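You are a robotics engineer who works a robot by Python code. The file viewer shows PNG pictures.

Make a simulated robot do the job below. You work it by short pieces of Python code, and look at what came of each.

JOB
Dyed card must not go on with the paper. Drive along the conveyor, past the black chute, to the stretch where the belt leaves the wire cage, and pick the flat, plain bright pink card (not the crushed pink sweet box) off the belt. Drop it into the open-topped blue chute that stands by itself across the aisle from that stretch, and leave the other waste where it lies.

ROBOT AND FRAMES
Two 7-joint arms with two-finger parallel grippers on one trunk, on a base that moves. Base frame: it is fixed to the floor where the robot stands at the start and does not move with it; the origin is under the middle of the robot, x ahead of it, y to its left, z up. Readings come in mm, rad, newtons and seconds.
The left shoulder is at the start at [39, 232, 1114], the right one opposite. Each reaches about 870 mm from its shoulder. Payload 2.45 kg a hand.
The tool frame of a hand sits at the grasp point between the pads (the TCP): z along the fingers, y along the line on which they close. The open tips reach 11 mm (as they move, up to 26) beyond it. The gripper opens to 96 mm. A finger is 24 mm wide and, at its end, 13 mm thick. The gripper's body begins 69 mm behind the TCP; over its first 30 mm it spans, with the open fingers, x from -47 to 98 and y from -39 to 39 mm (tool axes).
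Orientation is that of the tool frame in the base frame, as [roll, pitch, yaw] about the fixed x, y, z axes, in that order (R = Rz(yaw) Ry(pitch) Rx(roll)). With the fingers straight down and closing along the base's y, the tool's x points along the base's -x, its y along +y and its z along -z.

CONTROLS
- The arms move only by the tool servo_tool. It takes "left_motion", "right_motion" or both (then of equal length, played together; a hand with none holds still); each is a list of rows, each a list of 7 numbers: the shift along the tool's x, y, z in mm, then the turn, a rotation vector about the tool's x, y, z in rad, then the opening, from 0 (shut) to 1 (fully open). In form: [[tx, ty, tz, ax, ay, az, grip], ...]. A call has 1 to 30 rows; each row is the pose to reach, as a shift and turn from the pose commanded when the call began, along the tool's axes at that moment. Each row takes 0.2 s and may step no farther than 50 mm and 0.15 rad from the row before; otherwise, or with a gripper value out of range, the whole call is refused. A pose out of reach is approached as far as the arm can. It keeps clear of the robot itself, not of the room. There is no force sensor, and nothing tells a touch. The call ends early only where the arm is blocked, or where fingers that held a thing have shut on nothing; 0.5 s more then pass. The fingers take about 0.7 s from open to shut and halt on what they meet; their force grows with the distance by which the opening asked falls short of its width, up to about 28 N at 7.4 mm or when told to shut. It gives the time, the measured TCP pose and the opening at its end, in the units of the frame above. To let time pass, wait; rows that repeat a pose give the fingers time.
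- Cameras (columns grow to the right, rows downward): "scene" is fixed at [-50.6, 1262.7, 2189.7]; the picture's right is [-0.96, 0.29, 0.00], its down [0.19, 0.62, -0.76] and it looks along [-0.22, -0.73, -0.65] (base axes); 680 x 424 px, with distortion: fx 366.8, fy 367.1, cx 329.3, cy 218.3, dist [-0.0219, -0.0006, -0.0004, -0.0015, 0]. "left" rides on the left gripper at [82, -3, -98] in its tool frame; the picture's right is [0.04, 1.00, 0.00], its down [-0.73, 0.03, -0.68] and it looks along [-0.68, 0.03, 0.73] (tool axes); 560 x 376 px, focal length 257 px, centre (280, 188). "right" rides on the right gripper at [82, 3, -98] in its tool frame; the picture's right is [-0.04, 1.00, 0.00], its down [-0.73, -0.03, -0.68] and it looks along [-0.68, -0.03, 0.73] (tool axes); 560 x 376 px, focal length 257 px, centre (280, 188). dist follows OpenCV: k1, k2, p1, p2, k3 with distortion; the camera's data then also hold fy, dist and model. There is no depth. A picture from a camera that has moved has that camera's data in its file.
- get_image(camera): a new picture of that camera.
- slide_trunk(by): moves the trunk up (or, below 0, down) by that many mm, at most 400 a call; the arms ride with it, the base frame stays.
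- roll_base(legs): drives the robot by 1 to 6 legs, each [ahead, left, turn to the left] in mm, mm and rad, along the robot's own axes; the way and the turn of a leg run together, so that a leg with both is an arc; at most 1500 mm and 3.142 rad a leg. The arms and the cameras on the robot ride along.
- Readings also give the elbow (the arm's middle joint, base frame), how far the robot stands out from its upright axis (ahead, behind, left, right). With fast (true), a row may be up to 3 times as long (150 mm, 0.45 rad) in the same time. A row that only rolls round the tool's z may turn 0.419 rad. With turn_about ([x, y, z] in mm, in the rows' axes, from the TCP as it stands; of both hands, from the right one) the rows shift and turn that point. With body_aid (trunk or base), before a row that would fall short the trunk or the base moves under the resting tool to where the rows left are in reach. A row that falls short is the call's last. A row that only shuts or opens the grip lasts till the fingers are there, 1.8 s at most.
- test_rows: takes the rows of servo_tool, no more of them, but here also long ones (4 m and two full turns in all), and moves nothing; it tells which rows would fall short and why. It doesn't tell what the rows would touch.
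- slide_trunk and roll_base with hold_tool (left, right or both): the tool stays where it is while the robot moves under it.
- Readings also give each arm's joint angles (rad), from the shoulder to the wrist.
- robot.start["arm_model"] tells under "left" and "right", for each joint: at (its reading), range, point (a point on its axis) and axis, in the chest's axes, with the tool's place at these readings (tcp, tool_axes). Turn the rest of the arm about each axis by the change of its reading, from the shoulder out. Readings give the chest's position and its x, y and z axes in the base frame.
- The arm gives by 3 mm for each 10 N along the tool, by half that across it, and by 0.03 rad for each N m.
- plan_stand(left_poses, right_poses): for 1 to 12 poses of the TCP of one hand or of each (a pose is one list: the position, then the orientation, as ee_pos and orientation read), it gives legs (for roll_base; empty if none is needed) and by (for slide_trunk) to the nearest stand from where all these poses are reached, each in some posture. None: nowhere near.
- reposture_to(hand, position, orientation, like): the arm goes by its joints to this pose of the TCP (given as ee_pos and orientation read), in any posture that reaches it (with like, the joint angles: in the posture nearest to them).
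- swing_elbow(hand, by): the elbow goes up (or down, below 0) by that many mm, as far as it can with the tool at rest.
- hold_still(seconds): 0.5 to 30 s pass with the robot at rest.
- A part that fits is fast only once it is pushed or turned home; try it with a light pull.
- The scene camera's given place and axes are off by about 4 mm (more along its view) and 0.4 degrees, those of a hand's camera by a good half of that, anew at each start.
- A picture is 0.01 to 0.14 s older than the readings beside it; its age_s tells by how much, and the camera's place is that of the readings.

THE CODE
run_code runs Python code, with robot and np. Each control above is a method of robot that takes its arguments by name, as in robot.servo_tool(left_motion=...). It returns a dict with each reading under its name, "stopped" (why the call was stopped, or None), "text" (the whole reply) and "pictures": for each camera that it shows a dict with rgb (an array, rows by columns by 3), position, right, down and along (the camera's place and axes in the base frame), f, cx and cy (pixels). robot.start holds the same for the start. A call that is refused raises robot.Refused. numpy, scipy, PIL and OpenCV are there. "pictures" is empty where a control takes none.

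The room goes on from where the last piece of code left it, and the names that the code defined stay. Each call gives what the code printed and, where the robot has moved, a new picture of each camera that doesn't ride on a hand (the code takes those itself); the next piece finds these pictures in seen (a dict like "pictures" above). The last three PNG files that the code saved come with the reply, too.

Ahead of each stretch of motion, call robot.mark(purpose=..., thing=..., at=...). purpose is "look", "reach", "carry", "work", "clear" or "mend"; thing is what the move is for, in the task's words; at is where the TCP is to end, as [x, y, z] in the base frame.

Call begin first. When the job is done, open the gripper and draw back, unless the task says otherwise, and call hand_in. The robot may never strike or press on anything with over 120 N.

Request:
begin()

```text
The code runs in /workdir/runs/start0.
time: 0.0
left_ee_pos: [313.1, -7.5, 1392.7]
left_orientation: [-3.141, -0.001, -3.139]
left_opening: 96.0
left_joint angles: [2.944, 0.042, -2.0, 1.025, -0.312, 2.009, -2.152]
left_elbow: [150.3, 216.8, 1441.4]
right_ee_pos: [413.2, -496.0, 997.8]
right_orientation: [3.139, -0.001, -3.141]
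right_opening: 96.1
right_joint angles: [1.602, -0.19, 1.227, 1.784, 1.562, 1.906, 1.559]
right_elbow: [382.0, -195.6, 1102.0]
trunk travel left (down, up): [-282.0, 284.0]
robot x, y, heading: [-0.2, -1.9, -0.003]
stands out: [465.0, 313.0, 299.0, 566.0]
chest position: [23.9, -2.2, 1115.4]
chest axes: [[0.9955, 0.0001, -0.0951], [0.0, 1.0, 0.0015], [0.0951, -0.0015, 0.9955]]
at 0 s; pictures: scene
```

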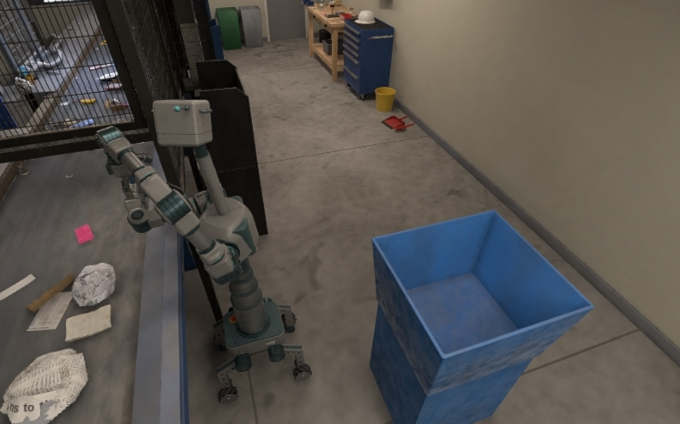

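```python
from PIL import Image
import json
print({k:v for k,v in robot.start.items() if k not in ('pictures','text')})
P={}
for c in ['scene','left','right']:
    r=robot.get_image(camera=c)
    p=r['pictures'][c]; P[c]=p
    print(c,{k:v for k,v in p.items() if k!='rgb'})
    im=Image.fromarray(p['rgb']); im=im.resize((im.width*2,im.height*2),Image.LANCZOS); im.save(c+'.png')
```

```text
{'stopped': None, 'time': 0.0, 'left_ee_pos': [313.1, -7.5, 1392.7], 'left_orientation': [-3.141, -0.001, -3.139], 'left_opening': 96.0, 'left_joint angles': [2.944, 0.042, -2.0, 1.025, -0.312, 2.009, -2.152], 'left_elbow': [150.3, 216.8, 1441.4], 'right_ee_pos': [413.2, -496.0, 997.8], 'right_orientation': [3.139, -0.001, -3.141], 'right_opening': 96.1, 'right_joint angles': [1.602, -0.19, 1.227, 1.784, 1.562, 1.906, 1.559], 'right_elbow': [382.0, -195.6, 1102.0], 'trunk travel left (down, up)': [-282.0, 284.0], 'robot x, y, heading': [-0.2, -1.9, -0.003], 'stands out': [465.0, 313.0, 299.0, 566.0], 'chest position': [23.9, -2.2, 1115.4], 'chest axes': [[0.9955, 0.0001, -0.0951], [0.0, 1.0, 0.0015], [0.0951, -0.0015, 0.9955]], 'arm_model': {'left': {'at': [2.94385, 0.04171, -1.99945, 1.02521, -0.31206, 2.00852, -2.15269], 'range': [[-1.15192, 2.96706], [-0.40143, 2.56563], [-2.56563, 2.56563], [0.03491, 2.51327], [-2.86234, 2.86234], [-2.00713, 2.00713], [-3.00197, 3.00197]], 'point': [[15.7, 163.1, 0.7], [15.7, 234.1, 0.6], [35.6, 238.5, 101.5], [94.5, 221.2, 335.8], [139.0, 160.2, 409.9], [237.0, -2.3, 511.8], [242.4, -2.5, 457.1]], 'axis': [[-0.0001, -1.0, 0.0015], [-0.9812, 0.0004, 0.1928], [-0.1926, -0.0432, -0.9803], [0.8892, 0.4148, -0.193], [-0.4547, 0.7545, -0.4732], [0.8307, 0.5509, 0.0803], [-0.0983, 0.0031, 0.9952]], 'slides': [False, False, False, False, False, False, False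], 'tcp': [257.3, -3.0, 306.2], 'tool_axes': [[-0.9952, -0.0016, -0.0982], [-0.0012, 1.0, -0.0033], [0.0983, -0.0031, -0.9952]]}, 'right': {'at': [1.60151, -0.19076, 1.22784, 1.78355, 1.56294, 1.90677, 1.55823], 'range': [[-1.15192, 2.96706], [-0.40143, 2.56563], [-2.56563, 2.56563], [0.03491, 2.51327], [-2.86234, 2.86234], [-2.00713, 2.00713], [-3.00197, 3.00197]], 'point': [[15.7, -159.7, 1.2], [15.7, -230.7, 1.3], [116.7, -211.2, 4.8], [357.5, -193.8, 23.3], [383.3, -289.7, 59.8], [373.7, -493.0, 130.6], [379.1, -493.1, 75.9]], 'axis': [[-0.0001, -1.0, 0.0015], [0.0344, -0.0015, -0.9994], [0.9813, 0.1895, 0.0335], [0.0961, -0.3316, -0.9385], [-0.0443, -0.9434, 0.3288], [0.9951, -0.0126, 0.0979], [0.0979, -0.002, -0.9952]], 'slides': [False, False, False, False, False, False, False], 'tcp': [394.0, -493.4, -75.0], 'tool_axes': [[-0.9952, 0.0, -0.0979], [0.0002, 1.0, -0.002], [0.0979, -0.002, -0.9952]]}}}
scene {'position': array([ -50.6, 1262.7, 2189.7]), 'right': array([-0.9558,  0.2942,  0.    ]), 'down': array([ 0.1913,  0.6215, -0.7597]), 'along': array([-0.2235, -0.7261, -0.6503]), 'f': 366.8, 'cx': 329.3, 'cy': 218.3, 'fy': 367.1, 'dist': array([-0.0219, -0.0006, -0.0004, -0.0015,  0.    ]), 'model': 'radial', 'age_s': 0.126}
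left {'position': array([ 231.3,   -9.8, 1491.6]), 'right': array([-0.0437,  0.999 ,  0.0013]), 'down': array([0.7331, 0.0311, 0.6793]), 'along': array([ 0.6786,  0.0306, -0.7338]), 'f': 257.0, 'cx': 280.0, 'cy': 188.0, 'age_s': 0.109}
right {'position': array([ 329.9, -494.1, 1095.3]), 'right': array([3.910e-02, 9.992e-01, 1.000e-04]), 'down': array([ 0.7339, -0.0288,  0.6786]), 'along': array([ 0.6781, -0.0265, -0.7344]), 'f': 257.0, 'cx': 280.0, 'cy': 188.0, 'age_s': 0.105}
at 0 s; pictures: scene.png, left.png, right.png
```

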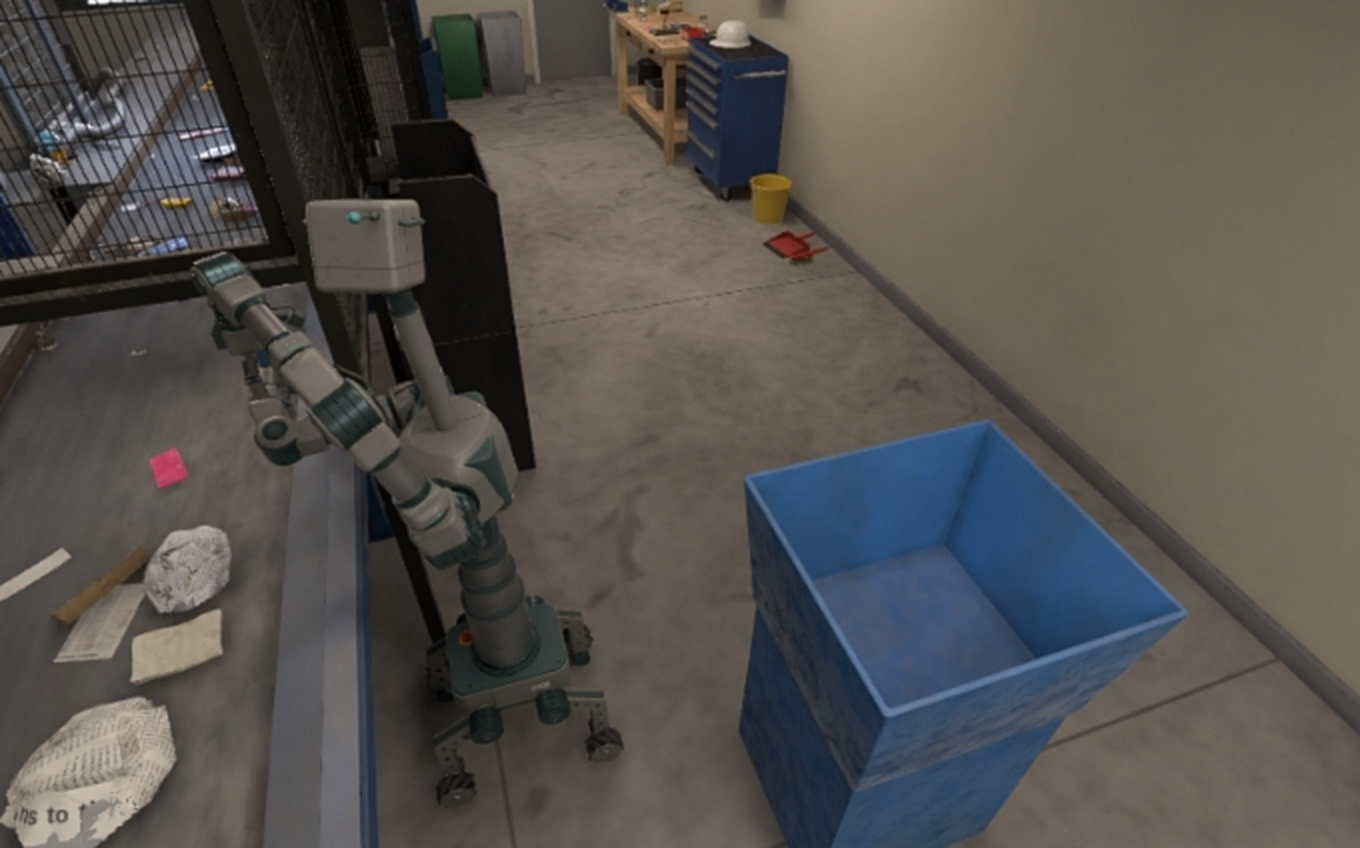

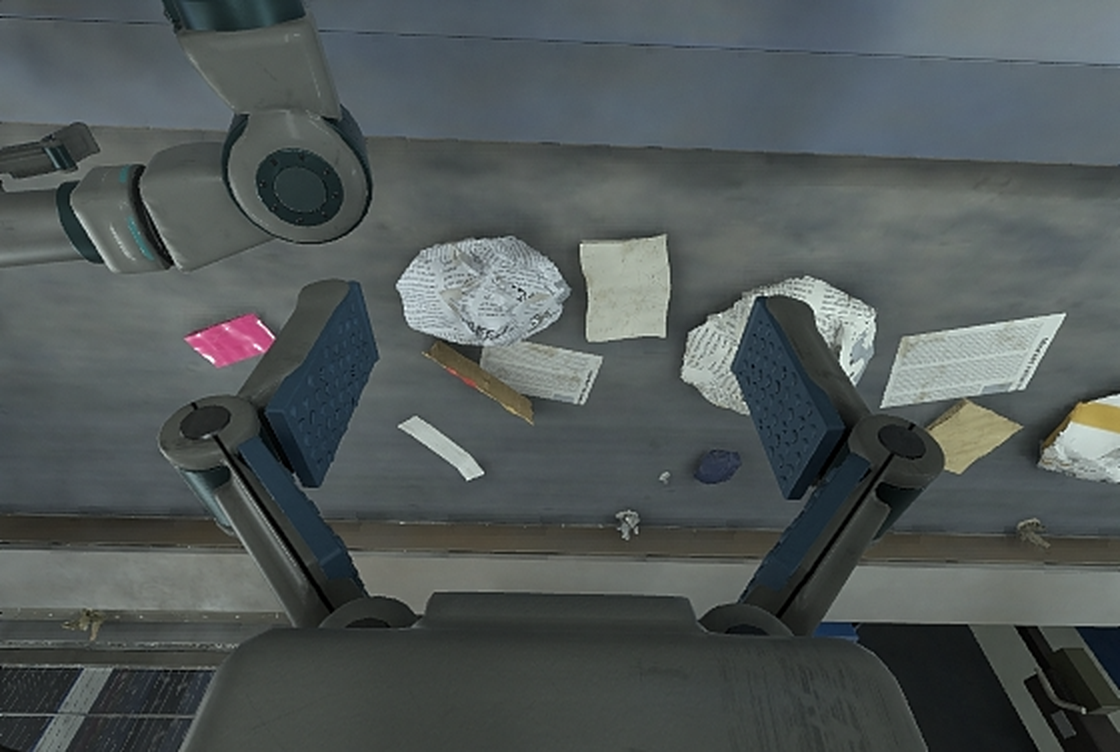

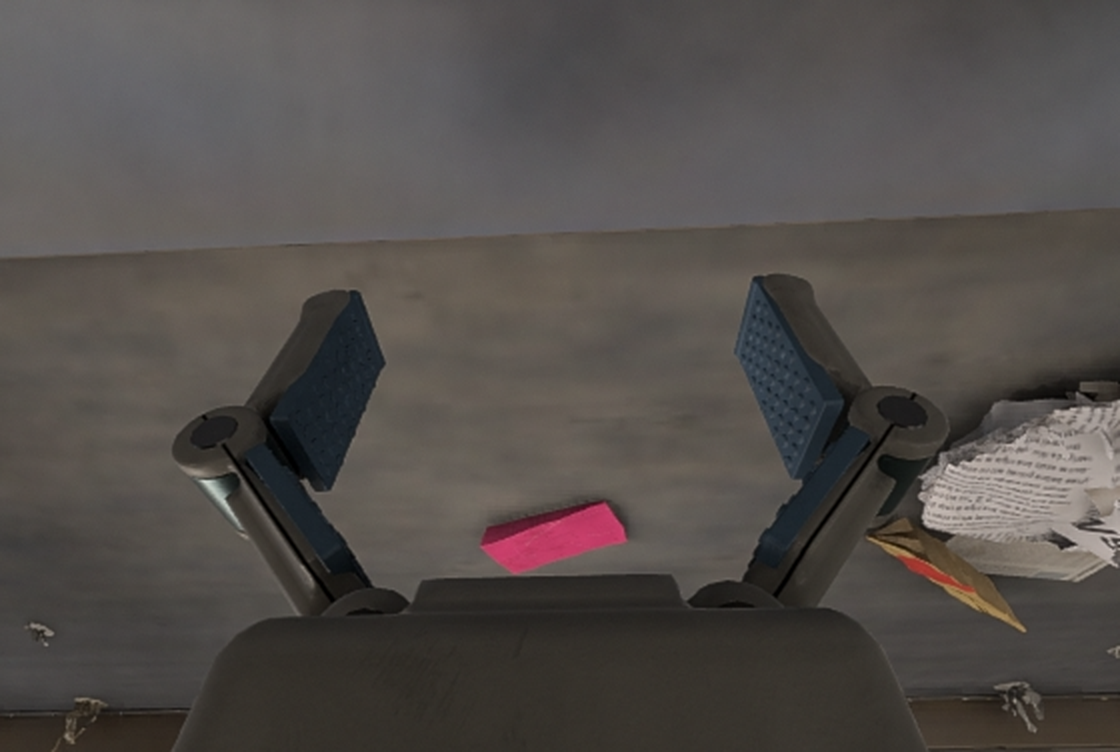

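```python
import cv2
def crop(p,box,s,name):
    im=Image.fromarray(p['rgb']).crop(box); im=im.resize((im.width*s,im.height*s),Image.BICUBIC); im.save(name)
crop(P['scene'],(64,214,104,254),20,'a.png')
crop(P['left'],(85,145,145,195),16,'b.png')
crop(P['right'],(230,240,325,300),12,'c.png')
```

```text
at 0 s; pictures: a.png, b.png, c.png
```

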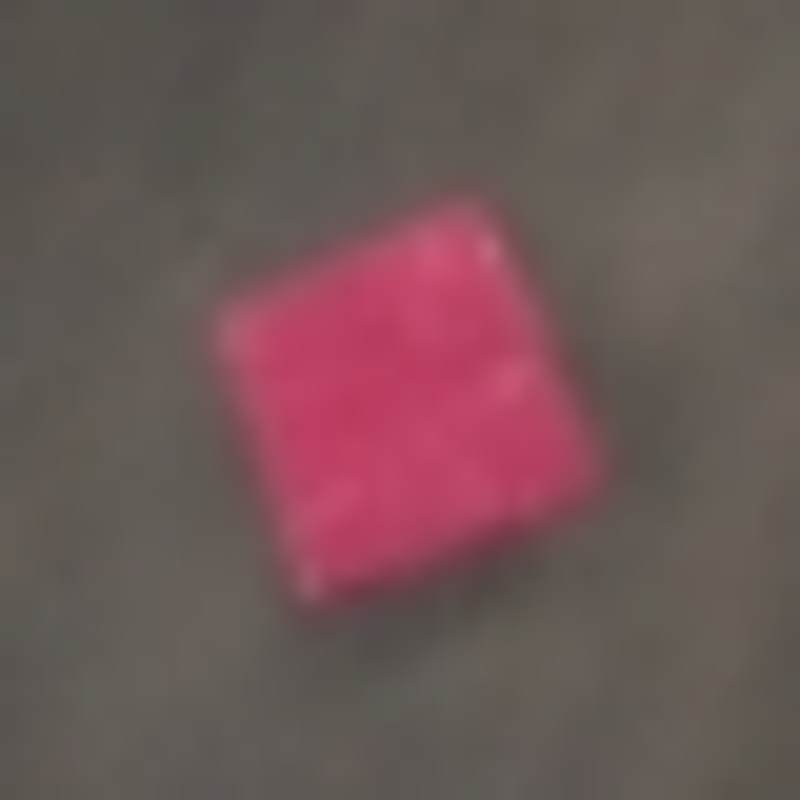

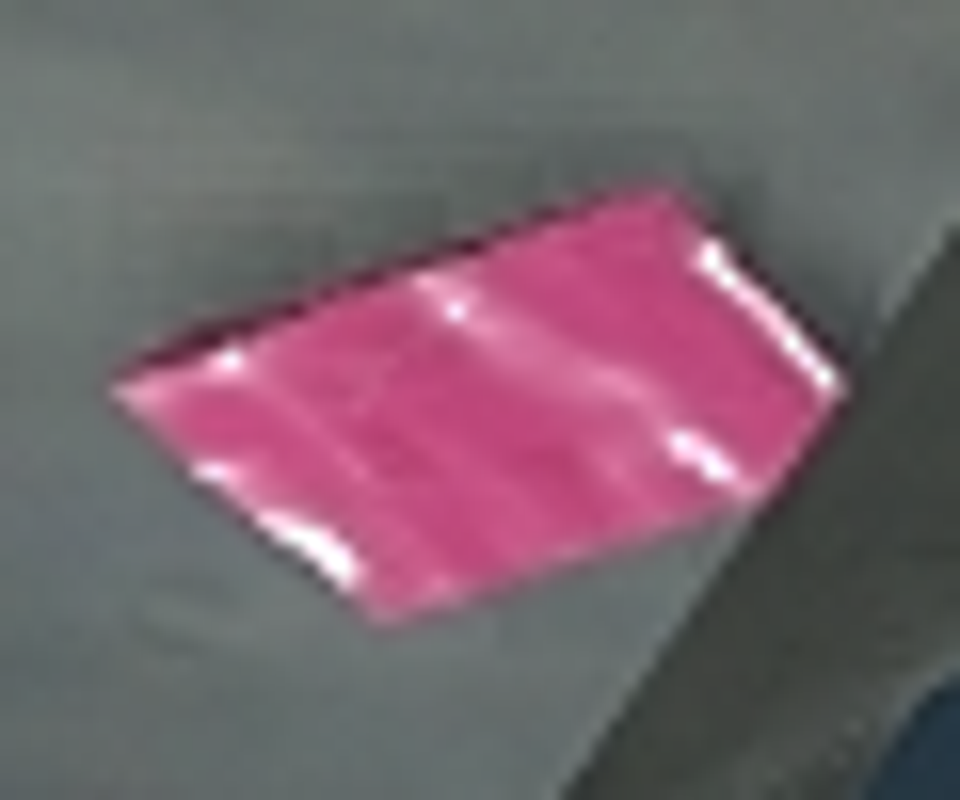

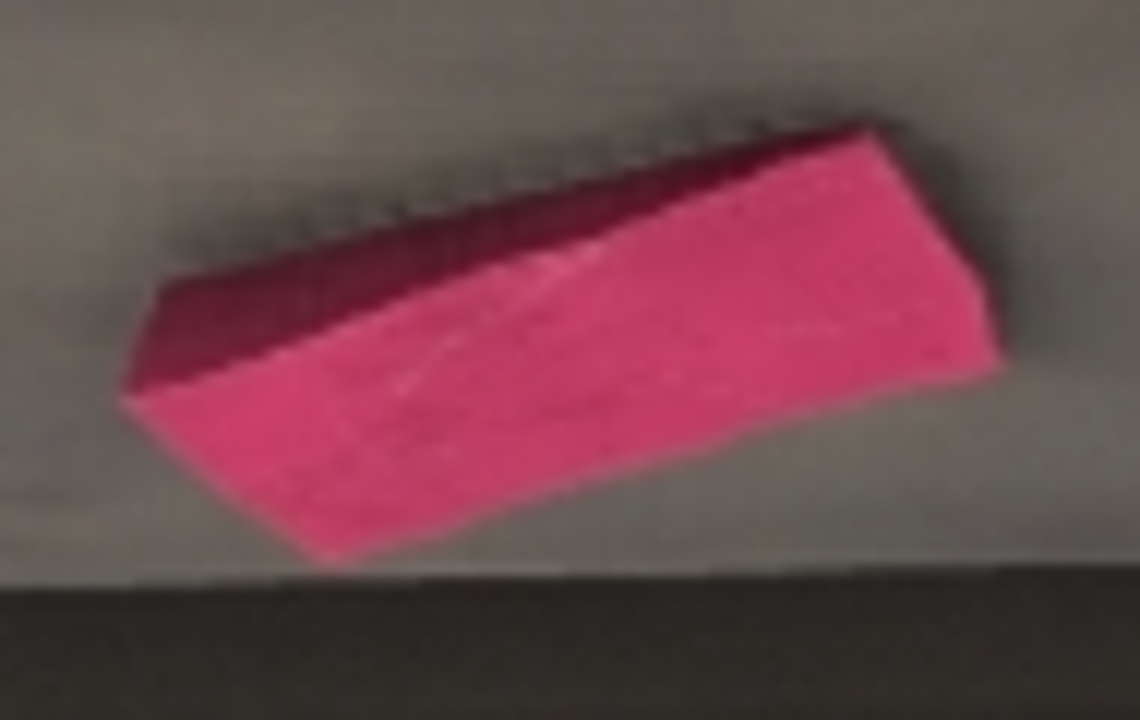

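```python
def ray(p,u,v):
    if 'dist' in p:
        K=np.array([[p['f'],0,p['cx']],[0,p['fy'],p['cy']],[0,0,1]])
        x,y=cv2.undistortPoints(np.array([[[u,v]]],float),K,np.array(p['dist']))[0,0]
    else: x,y=(u-p['cx'])/p['f'],(v-p['cy'])/p['f']
    d=p['along']+x*p['right']+y*p['down']; return np.array(p['position'],float),d/np.linalg.norm(d)
def tri(*obs):
    A=np.zeros((3,3));b=np.zeros(3);R=[ray(*o) for o in obs]
    for o,d in R:
        M=np.eye(3)-np.outer(d,d);A+=M;b+=M@o
    X=np.linalg.solve(A,b)
    return X.round(1),[round(float(np.linalg.norm(np.cross(X-o,d))),1) for o,d in R]
def onz(p,u,v,z):
    o,d=ray(p,u,v);return (o+d*(z-o[2])/d[2]).round(1)
def proj(p,X):
    q=np.array(X,float)-p['position'];x,y,z=q@p['right'],q@p['down'],q@p['along']
    if 'dist' in p:
        K=np.array([[p['f'],0,p['cx']],[0,p['fy'],p['cy']],[0,0,1]])
        return cv2.projectPoints(np.array([[x,y,z]]),np.zeros(3),np.zeros(3),K,np.array(p['dist']))[0][0,0]
    return np.array([p['cx']+p['f']*x/z,p['cy']+p['f']*y/z])
S=lambda u,v:(P['scene'],64+u/20-.5,214+v/20-.5)
L=lambda u,v:(P['left'],85+u/16-.5,145+v/16-.5)
Rr=lambda u,v:(P['right'],230+u/12-.5,240+v/12-.5)
for n,o in dict(A=[S(215,315),L(380,628),Rr(330,572)],B=[S(480,190),L(108,390),Rr(120,400)],C=[S(612,478),L(660,178),Rr(872,125)],D=[S(305,615),Rr(1005,368)]).items():
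    print(n,tri(*o), tri(*o[1:]) if len(o)==3 else '')
# beige paper corners
s=P['scene'];l=P['left'];r=P['right']
for a,b in [((220,609),(581,241)),((221,653),(666,235)),((133,684),(665,337)),((133,638),(586,340)),((55,661),(583,404)),((64,548),(399,426))]:
    print(tri((s,a[0]/2-.5,a[1]/2-.5),(l,b[0]/2-.5,b[1]/2-.5)))
crop(P['scene'],(350,190,610,424),5,'a.png')
crop(P['scene'],(80,40,330,424),3,'b.png')
```

```text
A (array([ 848. , -565.7,  839.7]), [6.6, 7.7, 2.8]) (array([ 832.4, -560.7,  847.3]), [0.1, 0.1])
B (array([ 782.4, -592.5,  843.7]), [8.3, 8.1, 2.8]) (array([ 767.5, -586.4,  850.4]), [0.6, 0.6])
C (array([ 734.2, -472.1,  829.2]), [8.9, 7.2, 3.6]) (array([ 723.1, -469.8,  833.5]), [0.3, 0.3])
D (array([ 814.4, -445.9,  825.1]), [2.8, 2.8]) 
(array([587.1,  33.8, 839.2]), [9.7, 9.7])
(array([573.5, 152.1, 834.4]), [8.0, 8.0])
(array([742.6, 181.4, 838.9]), [2.3, 2.3])
(array([767. ,  54.6, 830.5]), [7.0, 7.0])
(array([924.6,  61.5, 821.4]), [4.8, 4.8])
(array([1002.6, -294.7,  818.8]), [3.7, 3.7])
at 0 s; pictures: a.png, b.png
```

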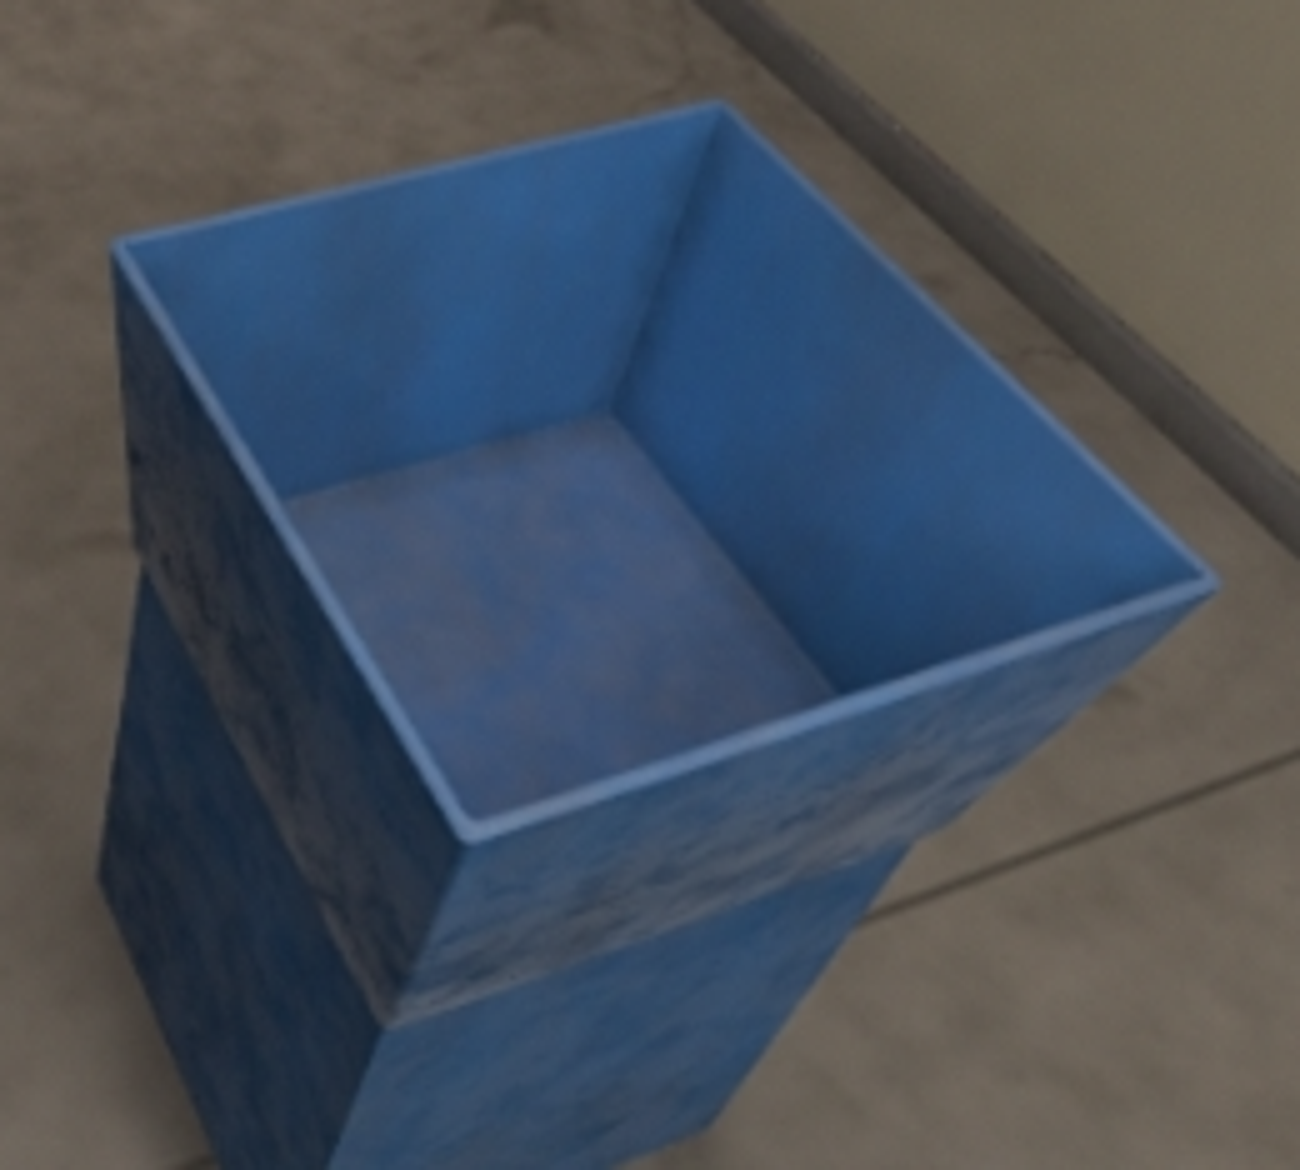

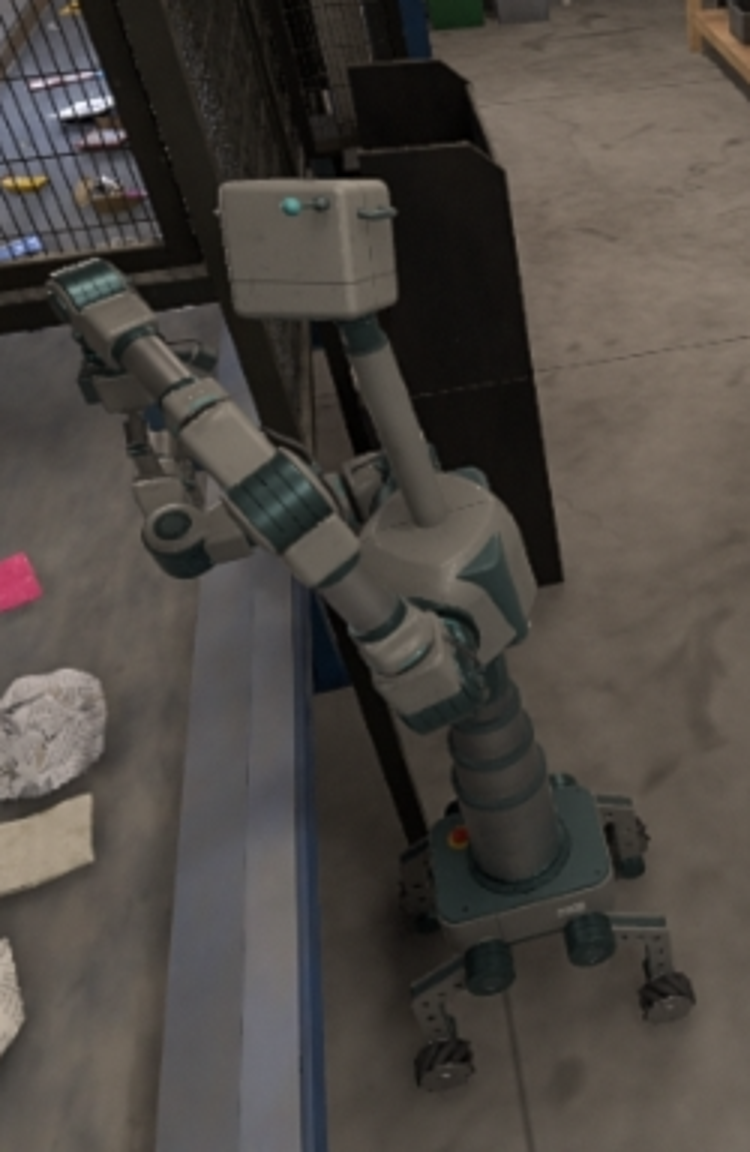

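```python
from scipy.spatial.transform import Rotation as Rot
def plane(p,a,b):
    o,d1=ray(p,*a);_,d2=ray(p,*b);n=np.cross(d1,d2);return o,n/np.linalg.norm(n)
def inter(pl,ys=(-500,0,300)):
    for y in ys:
        A=np.array([[n[0],n[2]] for o,n in pl]);b=np.array([n@o-n[1]*y for o,n in pl]);print(y,np.linalg.lstsq(A,b,rcond=None)[0].round())
B=lambda u,v:(80+u/3-.5,40+v/3-.5)
print('belt/side');inter([plane(l,(200,69),(550,82)),plane(s,B(200,580),B(157,1140))])
inter([plane(r,(5,129),(550,104)),plane(s,B(200,580),B(157,1140))])
inter([plane(r,(5,129),(550,104)),plane(l,(200,69),(550,82))])
print('line 2');inter([plane(l,(200,17),(550,32)),plane(s,B(252,600),B(241,1140))])
for z in (850,900,950):
    print(z,'outer',onz(s,*B(303,1140),z),onz(s,*B(327,1140),z),onz(s,*B(310,600),z))
print('wheels',onz(s,*B(443,1068),50),onz(s,*B(666,1000),50),onz(s,*B(630,835),50))
print('black chute foot',onz(s,*B(563,582),0),onz(s,*B(538,586),0))
print('leg',onz(s,*B(415,842),0))
A_=lambda u,v:(350+u/5-.5,190+v/5-.5)
print('blue foot',onz(s,*A_(99,880),0),onz(s,*A_(710,1130),0))
for z in (800,900,1000,1050,1100):
    print(z,[onz(s,*A_(*q),z)[:2] for q in [(112,243),(722,99),(1222,582),(470,842)]])
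for z in (500,600,700):
    print(z,[onz(s,*A_(*q),z)[:2] for q in [(140,565),(388,1025),(915,843),(608,412)]])
```

```text
belt/side
-500 [ 266. 1400.]
0 [ 295. 1302.]
300 [ 312. 1243.]
-500 [500. 763.]
0 [488. 776.]
300 [481. 784.]
-500 [438. 885.]
0 [437. 877.]
300 [436. 872.]
line 2
-500 [ 299. 1116.]
0 [ 302. 1079.]
300 [ 303. 1057.]
850 outer [291.3 634.3 850. ] [264.8 642.2 850. ] [ 277.3 -295.9  850. ]
900 outer [278.5 657.8 900. ] [253.  665.4 900. ] [ 265.1 -237.7  900. ]
950 outer [265.7 681.2 950. ] [241.3 688.5 950. ] [ 252.8 -179.5  950. ]
wheels [236.7 199.9  50. ] [-205.1  193.1   50. ] [-219.8 -209.    50. ]
black chute foot [ -223.  -1146.7     0. ] [ -150.6 -1151.1     0. ]
leg [ 256.5 -370.2    0. ]
blue foot [-626.2  247.4    0. ] [-1179.    736.3     0. ]
800 [array([-702.5,  -60.7]), array([-1502.6,   -76.1]), array([-1513.2,   664.3]), array([-715.3,  678.3])]
900 [array([-655.6,   34.5]), array([-1398.1,    20.2]), array([-1407.9,   707.4]), array([-667.5,  720.4])]
1000 [array([-608.7,  129.7]), array([-1293.6,   116.6]), array([-1302.7,   750.4]), array([-619.6,  762.4])]
1050 [array([-585.2,  177.3]), array([-1241.4,   164.8]), array([-1250.1,   772. ]), array([-595.7,  783.4])]
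1100 [array([-561.8,  225. ]), array([-1189.1,   212.9]), array([-1197.4,   793.5]), array([-571.8,  804.5])]
500 [array([-676.3,  147.5]), array([-695.1,  688.2]), array([-1280.2,   687.5]), array([-1308.3,   108.4])]
600 [array([-639.3,  213.5]), array([-656.9,  722.2]), array([-1207.4,   721.5]), array([-1233.8,   176.7])]
700 [array([-602.3,  279.5]), array([-618.8,  756.2]), array([-1134.6,   755.6]), array([-1159.4,   245. ])]
at 0 s; pictures: none, as the robot has not moved
```

```python
def Rof(o): return Rot.from_euler('xyz',o)
def downR(deg): return Rot.from_euler('z',deg,degrees=True)*Rot.from_matrix(np.diag([-1.,1,-1]))
def row(p0,R0,p,R,g):
    return list(map(float,R0.inv().apply(np.array(p,float)-p0)))+list(map(float,(R0.inv()*R).as_rotvec()))+[float(g)]
st=robot.start
p0=np.array(st['right_ee_pos']);R0=Rof(st['right_orientation'])
for deg in (111,-69):
    R=downR(deg)
    poses=[[778,-515,z]+list(map(float,R.as_euler('xyz'))) for z in (848,950)]
    print(deg,robot.plan_stand(right_poses=poses)['text'])
    print('L',robot.plan_stand(left_poses=poses)['text'])
    print(robot.test_rows(right_motion=[row(p0,R0,[778,-515,980],R,1),row(p0,R0,[778,-515,848],R,1)])['text'])
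crop(P['scene'],(170,230,330,420),7,'a.png')
```

```text
111 legs: [[150.0, -75.0, 0.0], [0.0, 0.0, 0.262]]
by: 100.0
L legs: [[0.0, -525.0, 0.0], [0.0, 0.0, -1.047]]
by: -100.0
right hand would fall short: row 1, 2 (row 1: the arm is stretched; short by 140.0 mm and 0.733 rad; no clear posture reaches the last pose from here; it does with the base 200.0 mm ahead and 0.0 to the left; with body_aid the robot looks for a place from which the rows are in reach)
-69 legs: [[150.0, -75.0, 0.0], [0.0, 0.0, 0.262]]
by: 100.0
L legs: [[0.0, -525.0, 0.0], [0.0, 0.0, -1.047]]
by: -100.0
right hand would fall short: row 1, 2 (row 1: joint 7 at its end (1 is at the shoulder); short by 160.0 mm and 0.524 rad; no clear posture reaches the last pose from here; it does with the base 200.0 mm ahead and 0.0 to the left; with body_aid the robot looks for a place from which the rows are in reach)
at 0 s; pictures: scene, a.png
```

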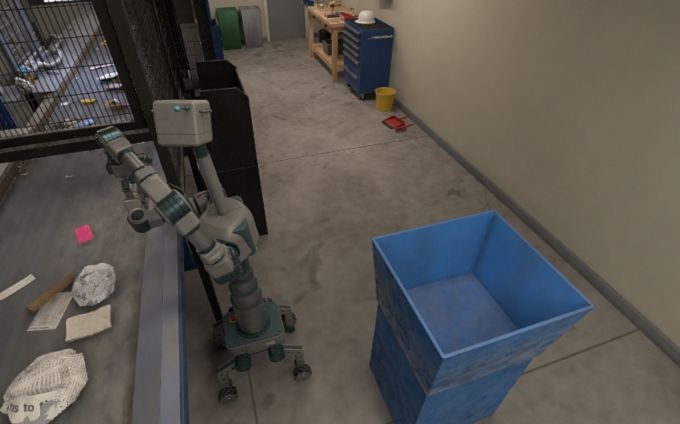

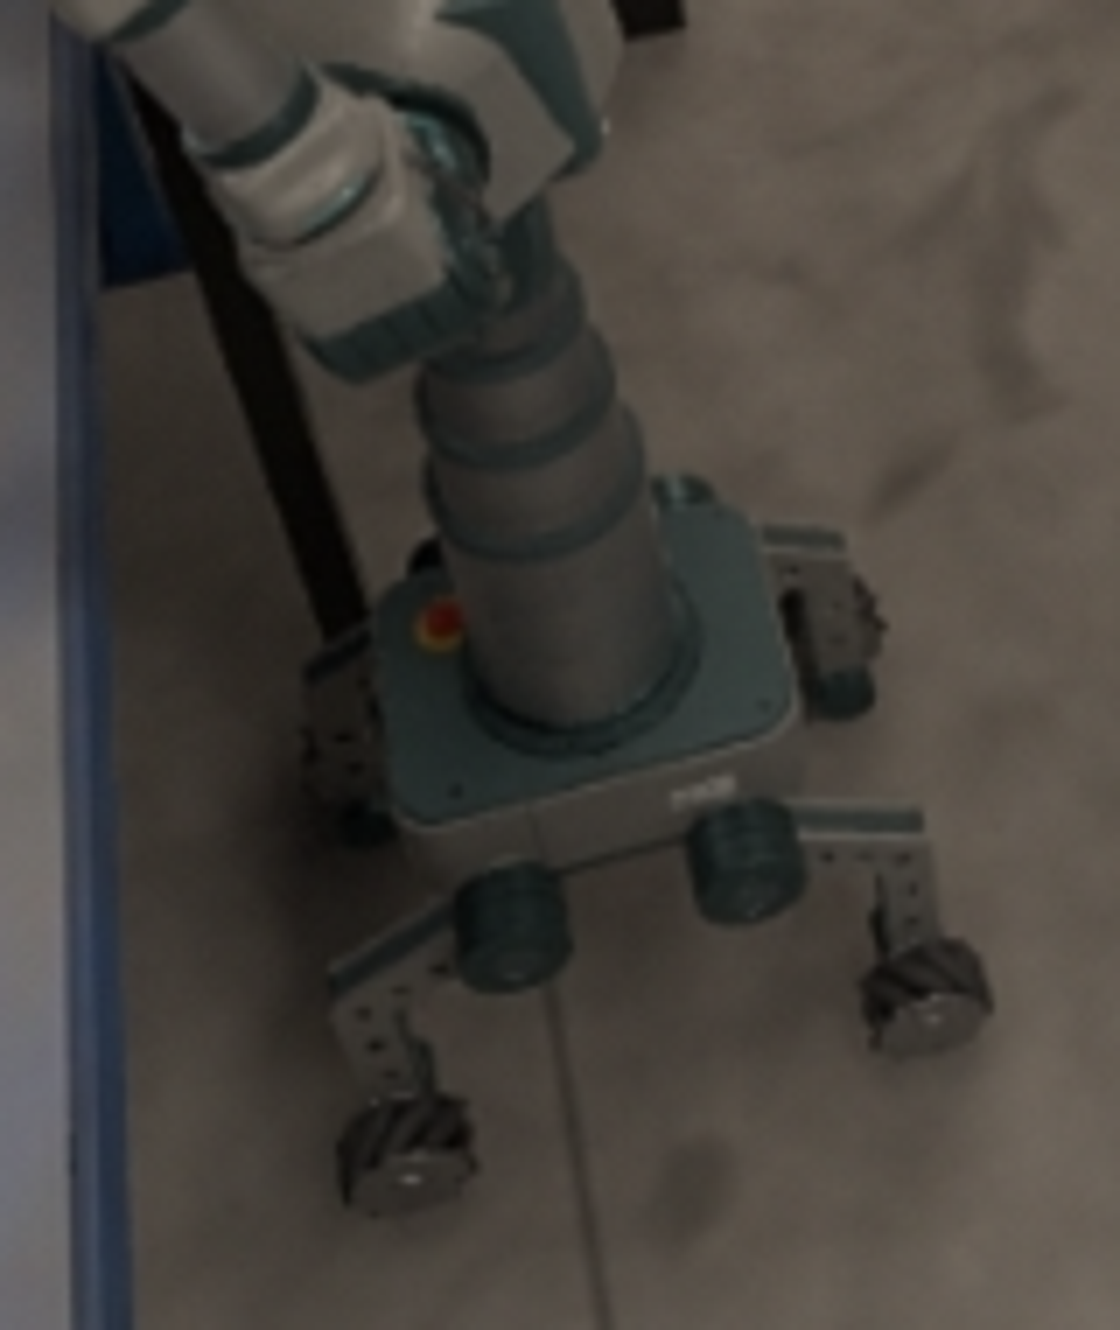

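```python
def cropg(p,box,s,name,g=0.5):
    a=(255*(p['rgb']/255.)**g).astype(np.uint8)
    im=Image.fromarray(a).crop(box); im=im.resize((im.width*s,im.height*s),Image.BICUBIC); im.save(name)
ims=[robot.get_image(camera='scene')['pictures']['scene']['rgb'].astype(float) for i in range(8)]
sa=dict(s);sa['rgb']=np.mean(ims,0)
cropg(sa,(150,200,290,400),6,'a.png')
cropg(sa,(90,20,290,260),5,'b.png',0.45)
R=downR(111)
for x in (640,670,700,730,760):
    print(x,robot.plan_stand(right_poses=[[x,-232,848]+list(map(float,R.as_euler('xyz')))])['text'].replace('\n',' '))
    print('   ',robot.test_rows(right_motion=[row(p0,R0,[x,-232,848],R,1)])['text'])
```

```text
640 legs: [[75.0, 0.0, 0.0]] by: 0.0
    every row is in reach
670 legs: [[75.0, 0.0, 0.0]] by: -100.0
    every row is in reach
700 legs: [[75.0, 0.0, 0.0], [0.0, 0.0, 0.262]] by: 0.0
    every row is in reach
730 legs: [[75.0, 0.0, 0.0], [0.0, 0.0, 0.524]] by: 0.0
    right hand would fall short: row 1 (row 1: the arm is stretched; short by 38.0 mm and 0.175 rad; the last pose is in reach with the trunk moved by -100.0 mm; with body_aid the robot looks for a place from which the rows are in reach)
760 legs: [[75.0, 0.0, 0.0], [0.0, 0.0, 0.524]] by: 0.0
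    right hand would fall short: row 1 (row 1: the arm is stretched; short by 77.0 mm and 0.314 rad; no clear posture reaches the last pose from here; it does with the base 100.0 mm ahead and 0.0 to the left and the trunk moved by -150.0; with body_aid the robot looks for a place from which the rows are in reach)
at 0 s; pictures: scene, a.png, b.png
```

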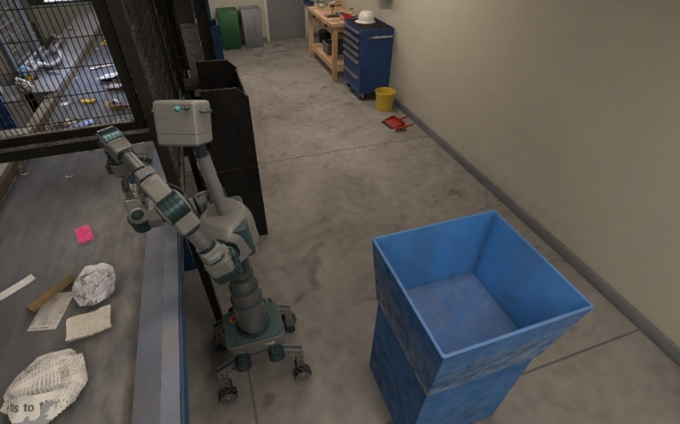

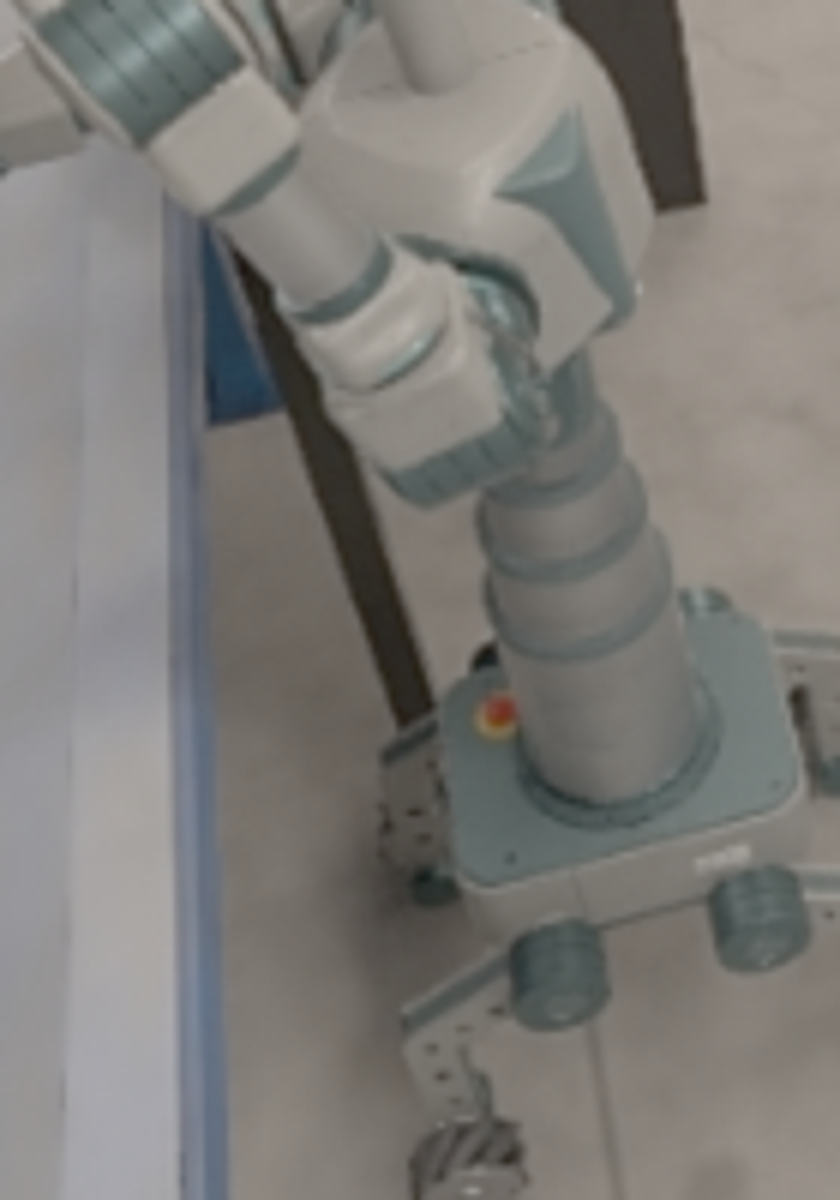

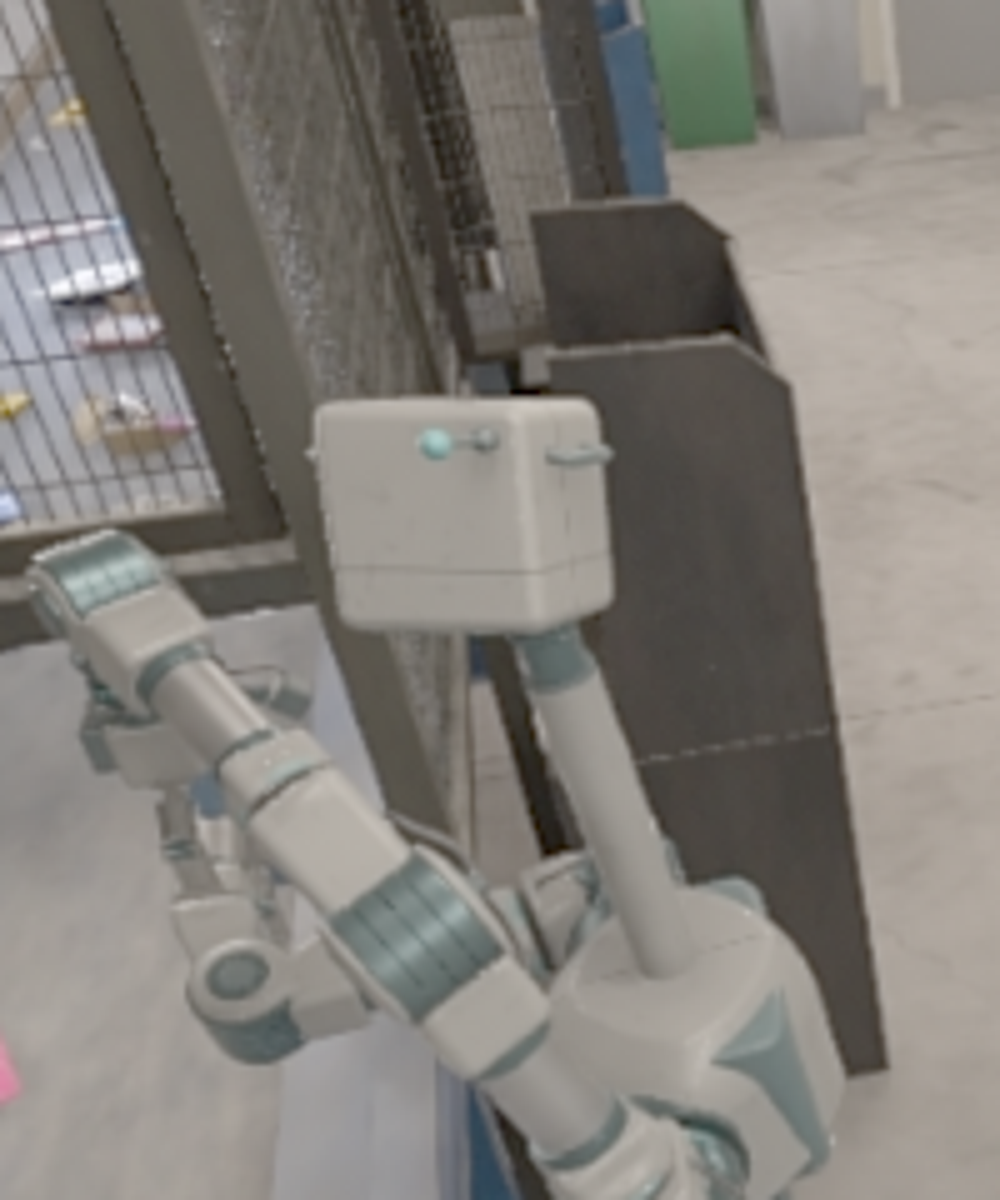

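```python
from PIL import ImageDraw
ims+=[robot.get_image(camera='scene')['pictures']['scene']['rgb'].astype(float) for i in range(8)]
print(np.abs(ims[0]-ims[-1]).mean())
sa['rgb']=np.mean(ims,0)
cropg(sa,(130,120,230,280),9,'a.png',0.5)
cropg(sa,(0,0,240,170),6,'b.png',0.5)
for n,X in dict(rtcp=st['right_ee_pos'],rcam=r['position'],rwrist=[413,-496,1204],relbow=st['right_elbow'],rsh=[39,-232,1114],lcam=l['position'],ltcp=st['left_ee_pos']).items():
    q=proj(s,X);print(n,q.round(1),((q+.5-[130,120])*9).round())
cropg(l,(0,0,200,150),6,'c.png',0.7)
```

```text
0.7997468091009989
rtcp [149.  199.7] [176. 722.]
rcam [160.  182.2] [274. 564.]
rwrist [135.9 166.8] [ 58. 426.]
relbow [144.8 218.9] [138. 894.]
rsh [220.2 198.6] [816. 712.]
lcam [150.3 160.8] [187. 372.]
ltcp [135.4 187.5] [ 53. 612.]
at 0 s; pictures: a.png, b.png, c.png
```

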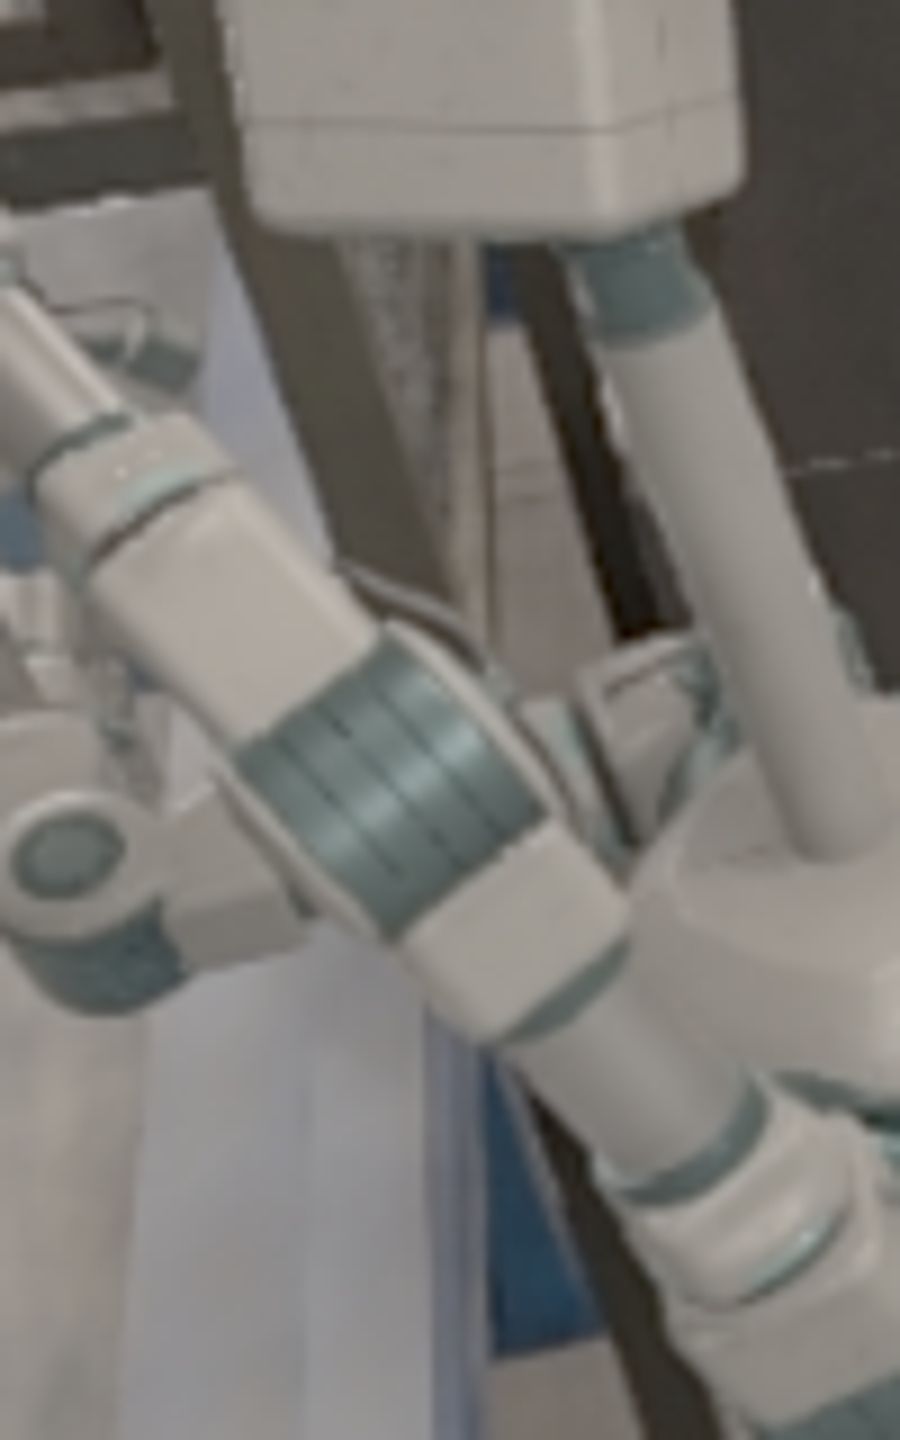

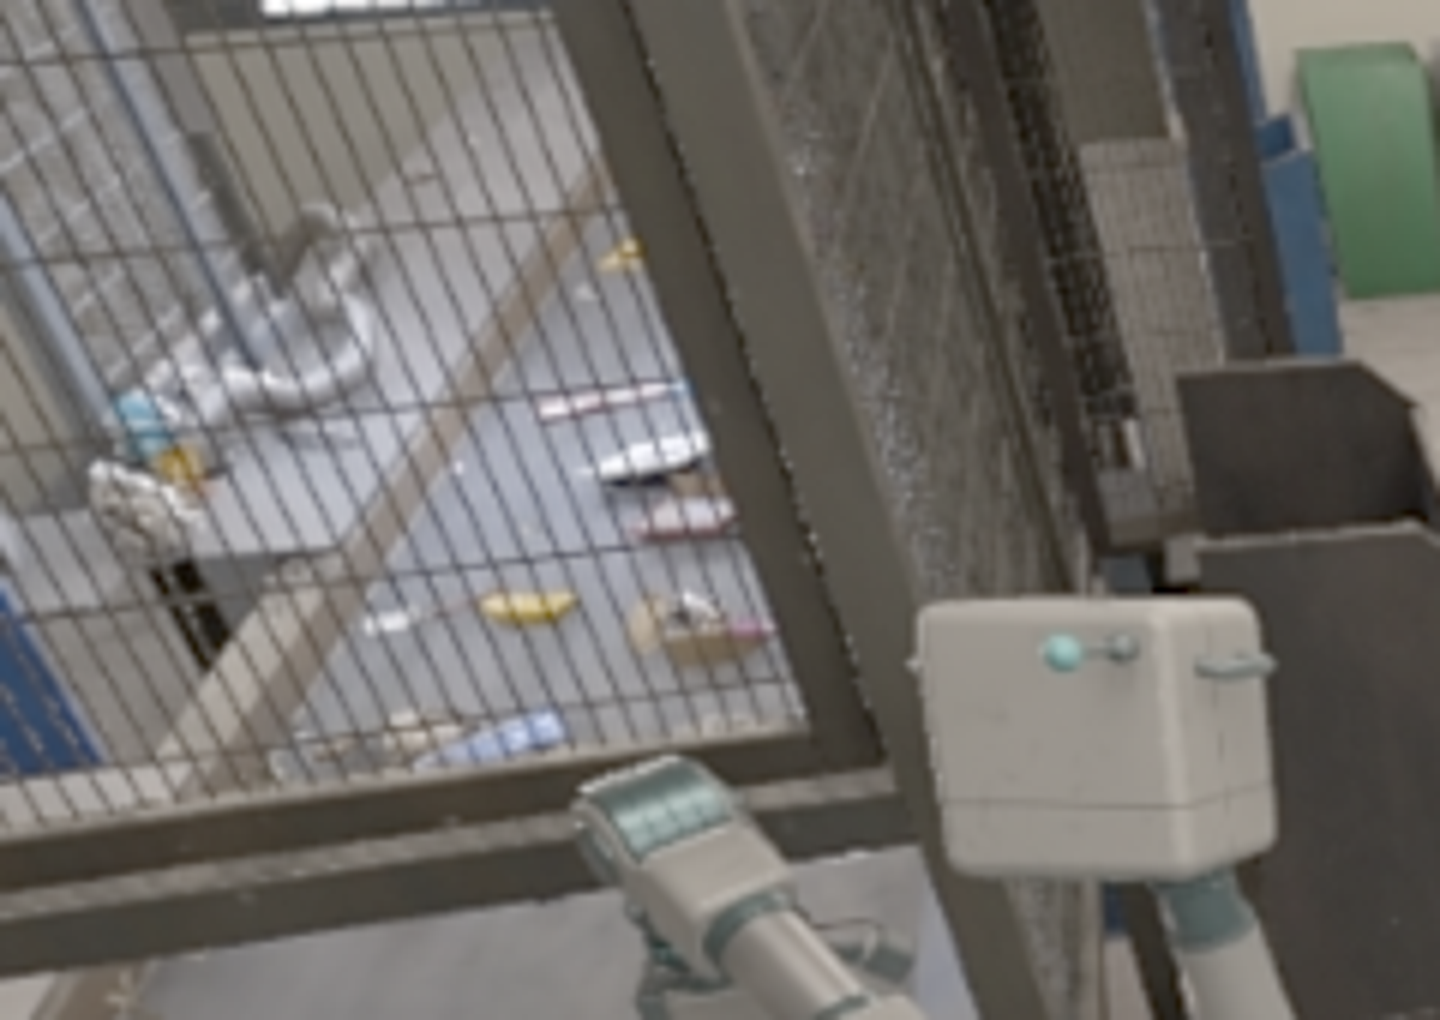

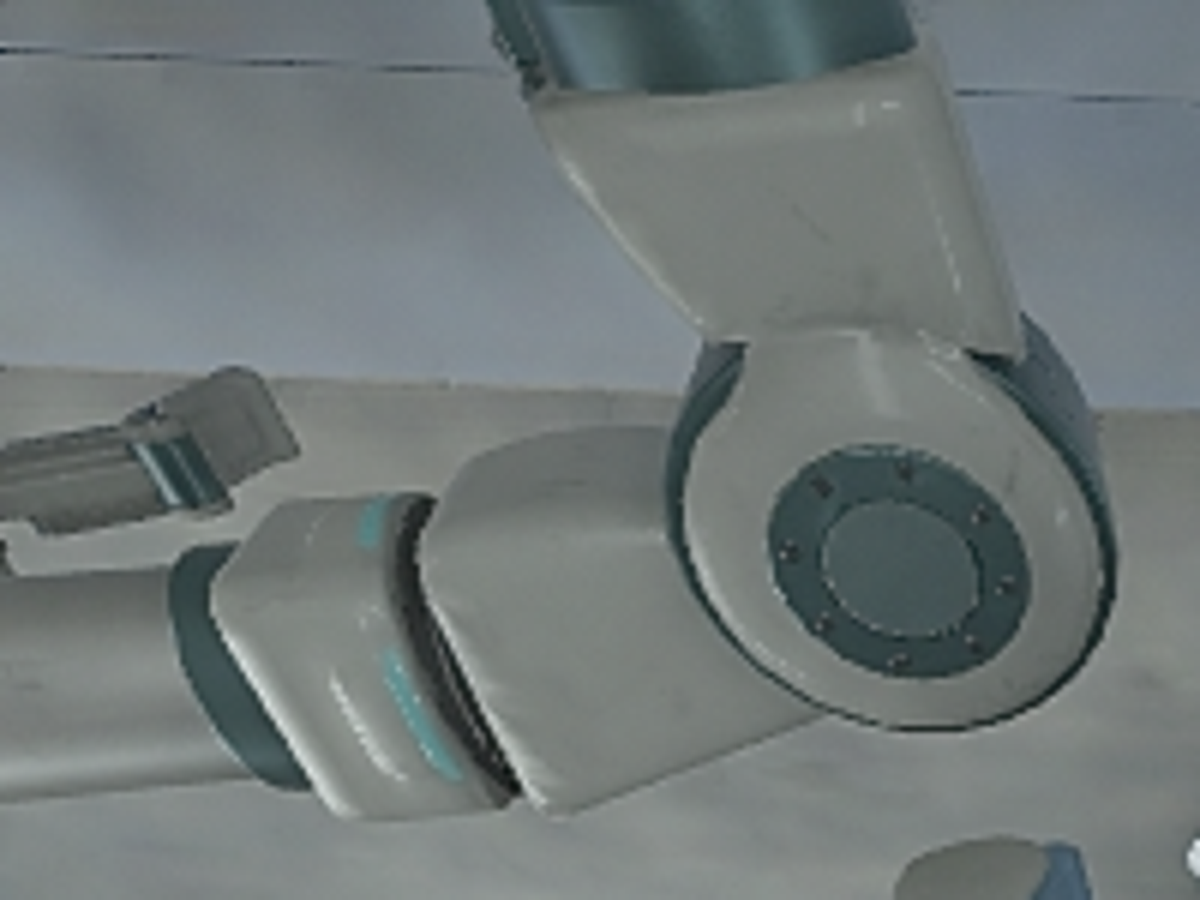

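```python
cropg(sa,(0,250,130,360),10,'a.png',0.8)
cropg(l,(190,105,350,250),8,'b.png',0.8)
cropg(r,(420,180,560,376),7,'c.png',0.8)
t=robot.test_rows(right_motion=[row(p0,R0,[500,-400,1000],R0,1)]);print(t.keys())
```

```text
dict_keys(['stopped', 'text', 'every row is in reach', 'pictures'])
at 0 s; pictures: scene, a.png, b.png, c.png
```

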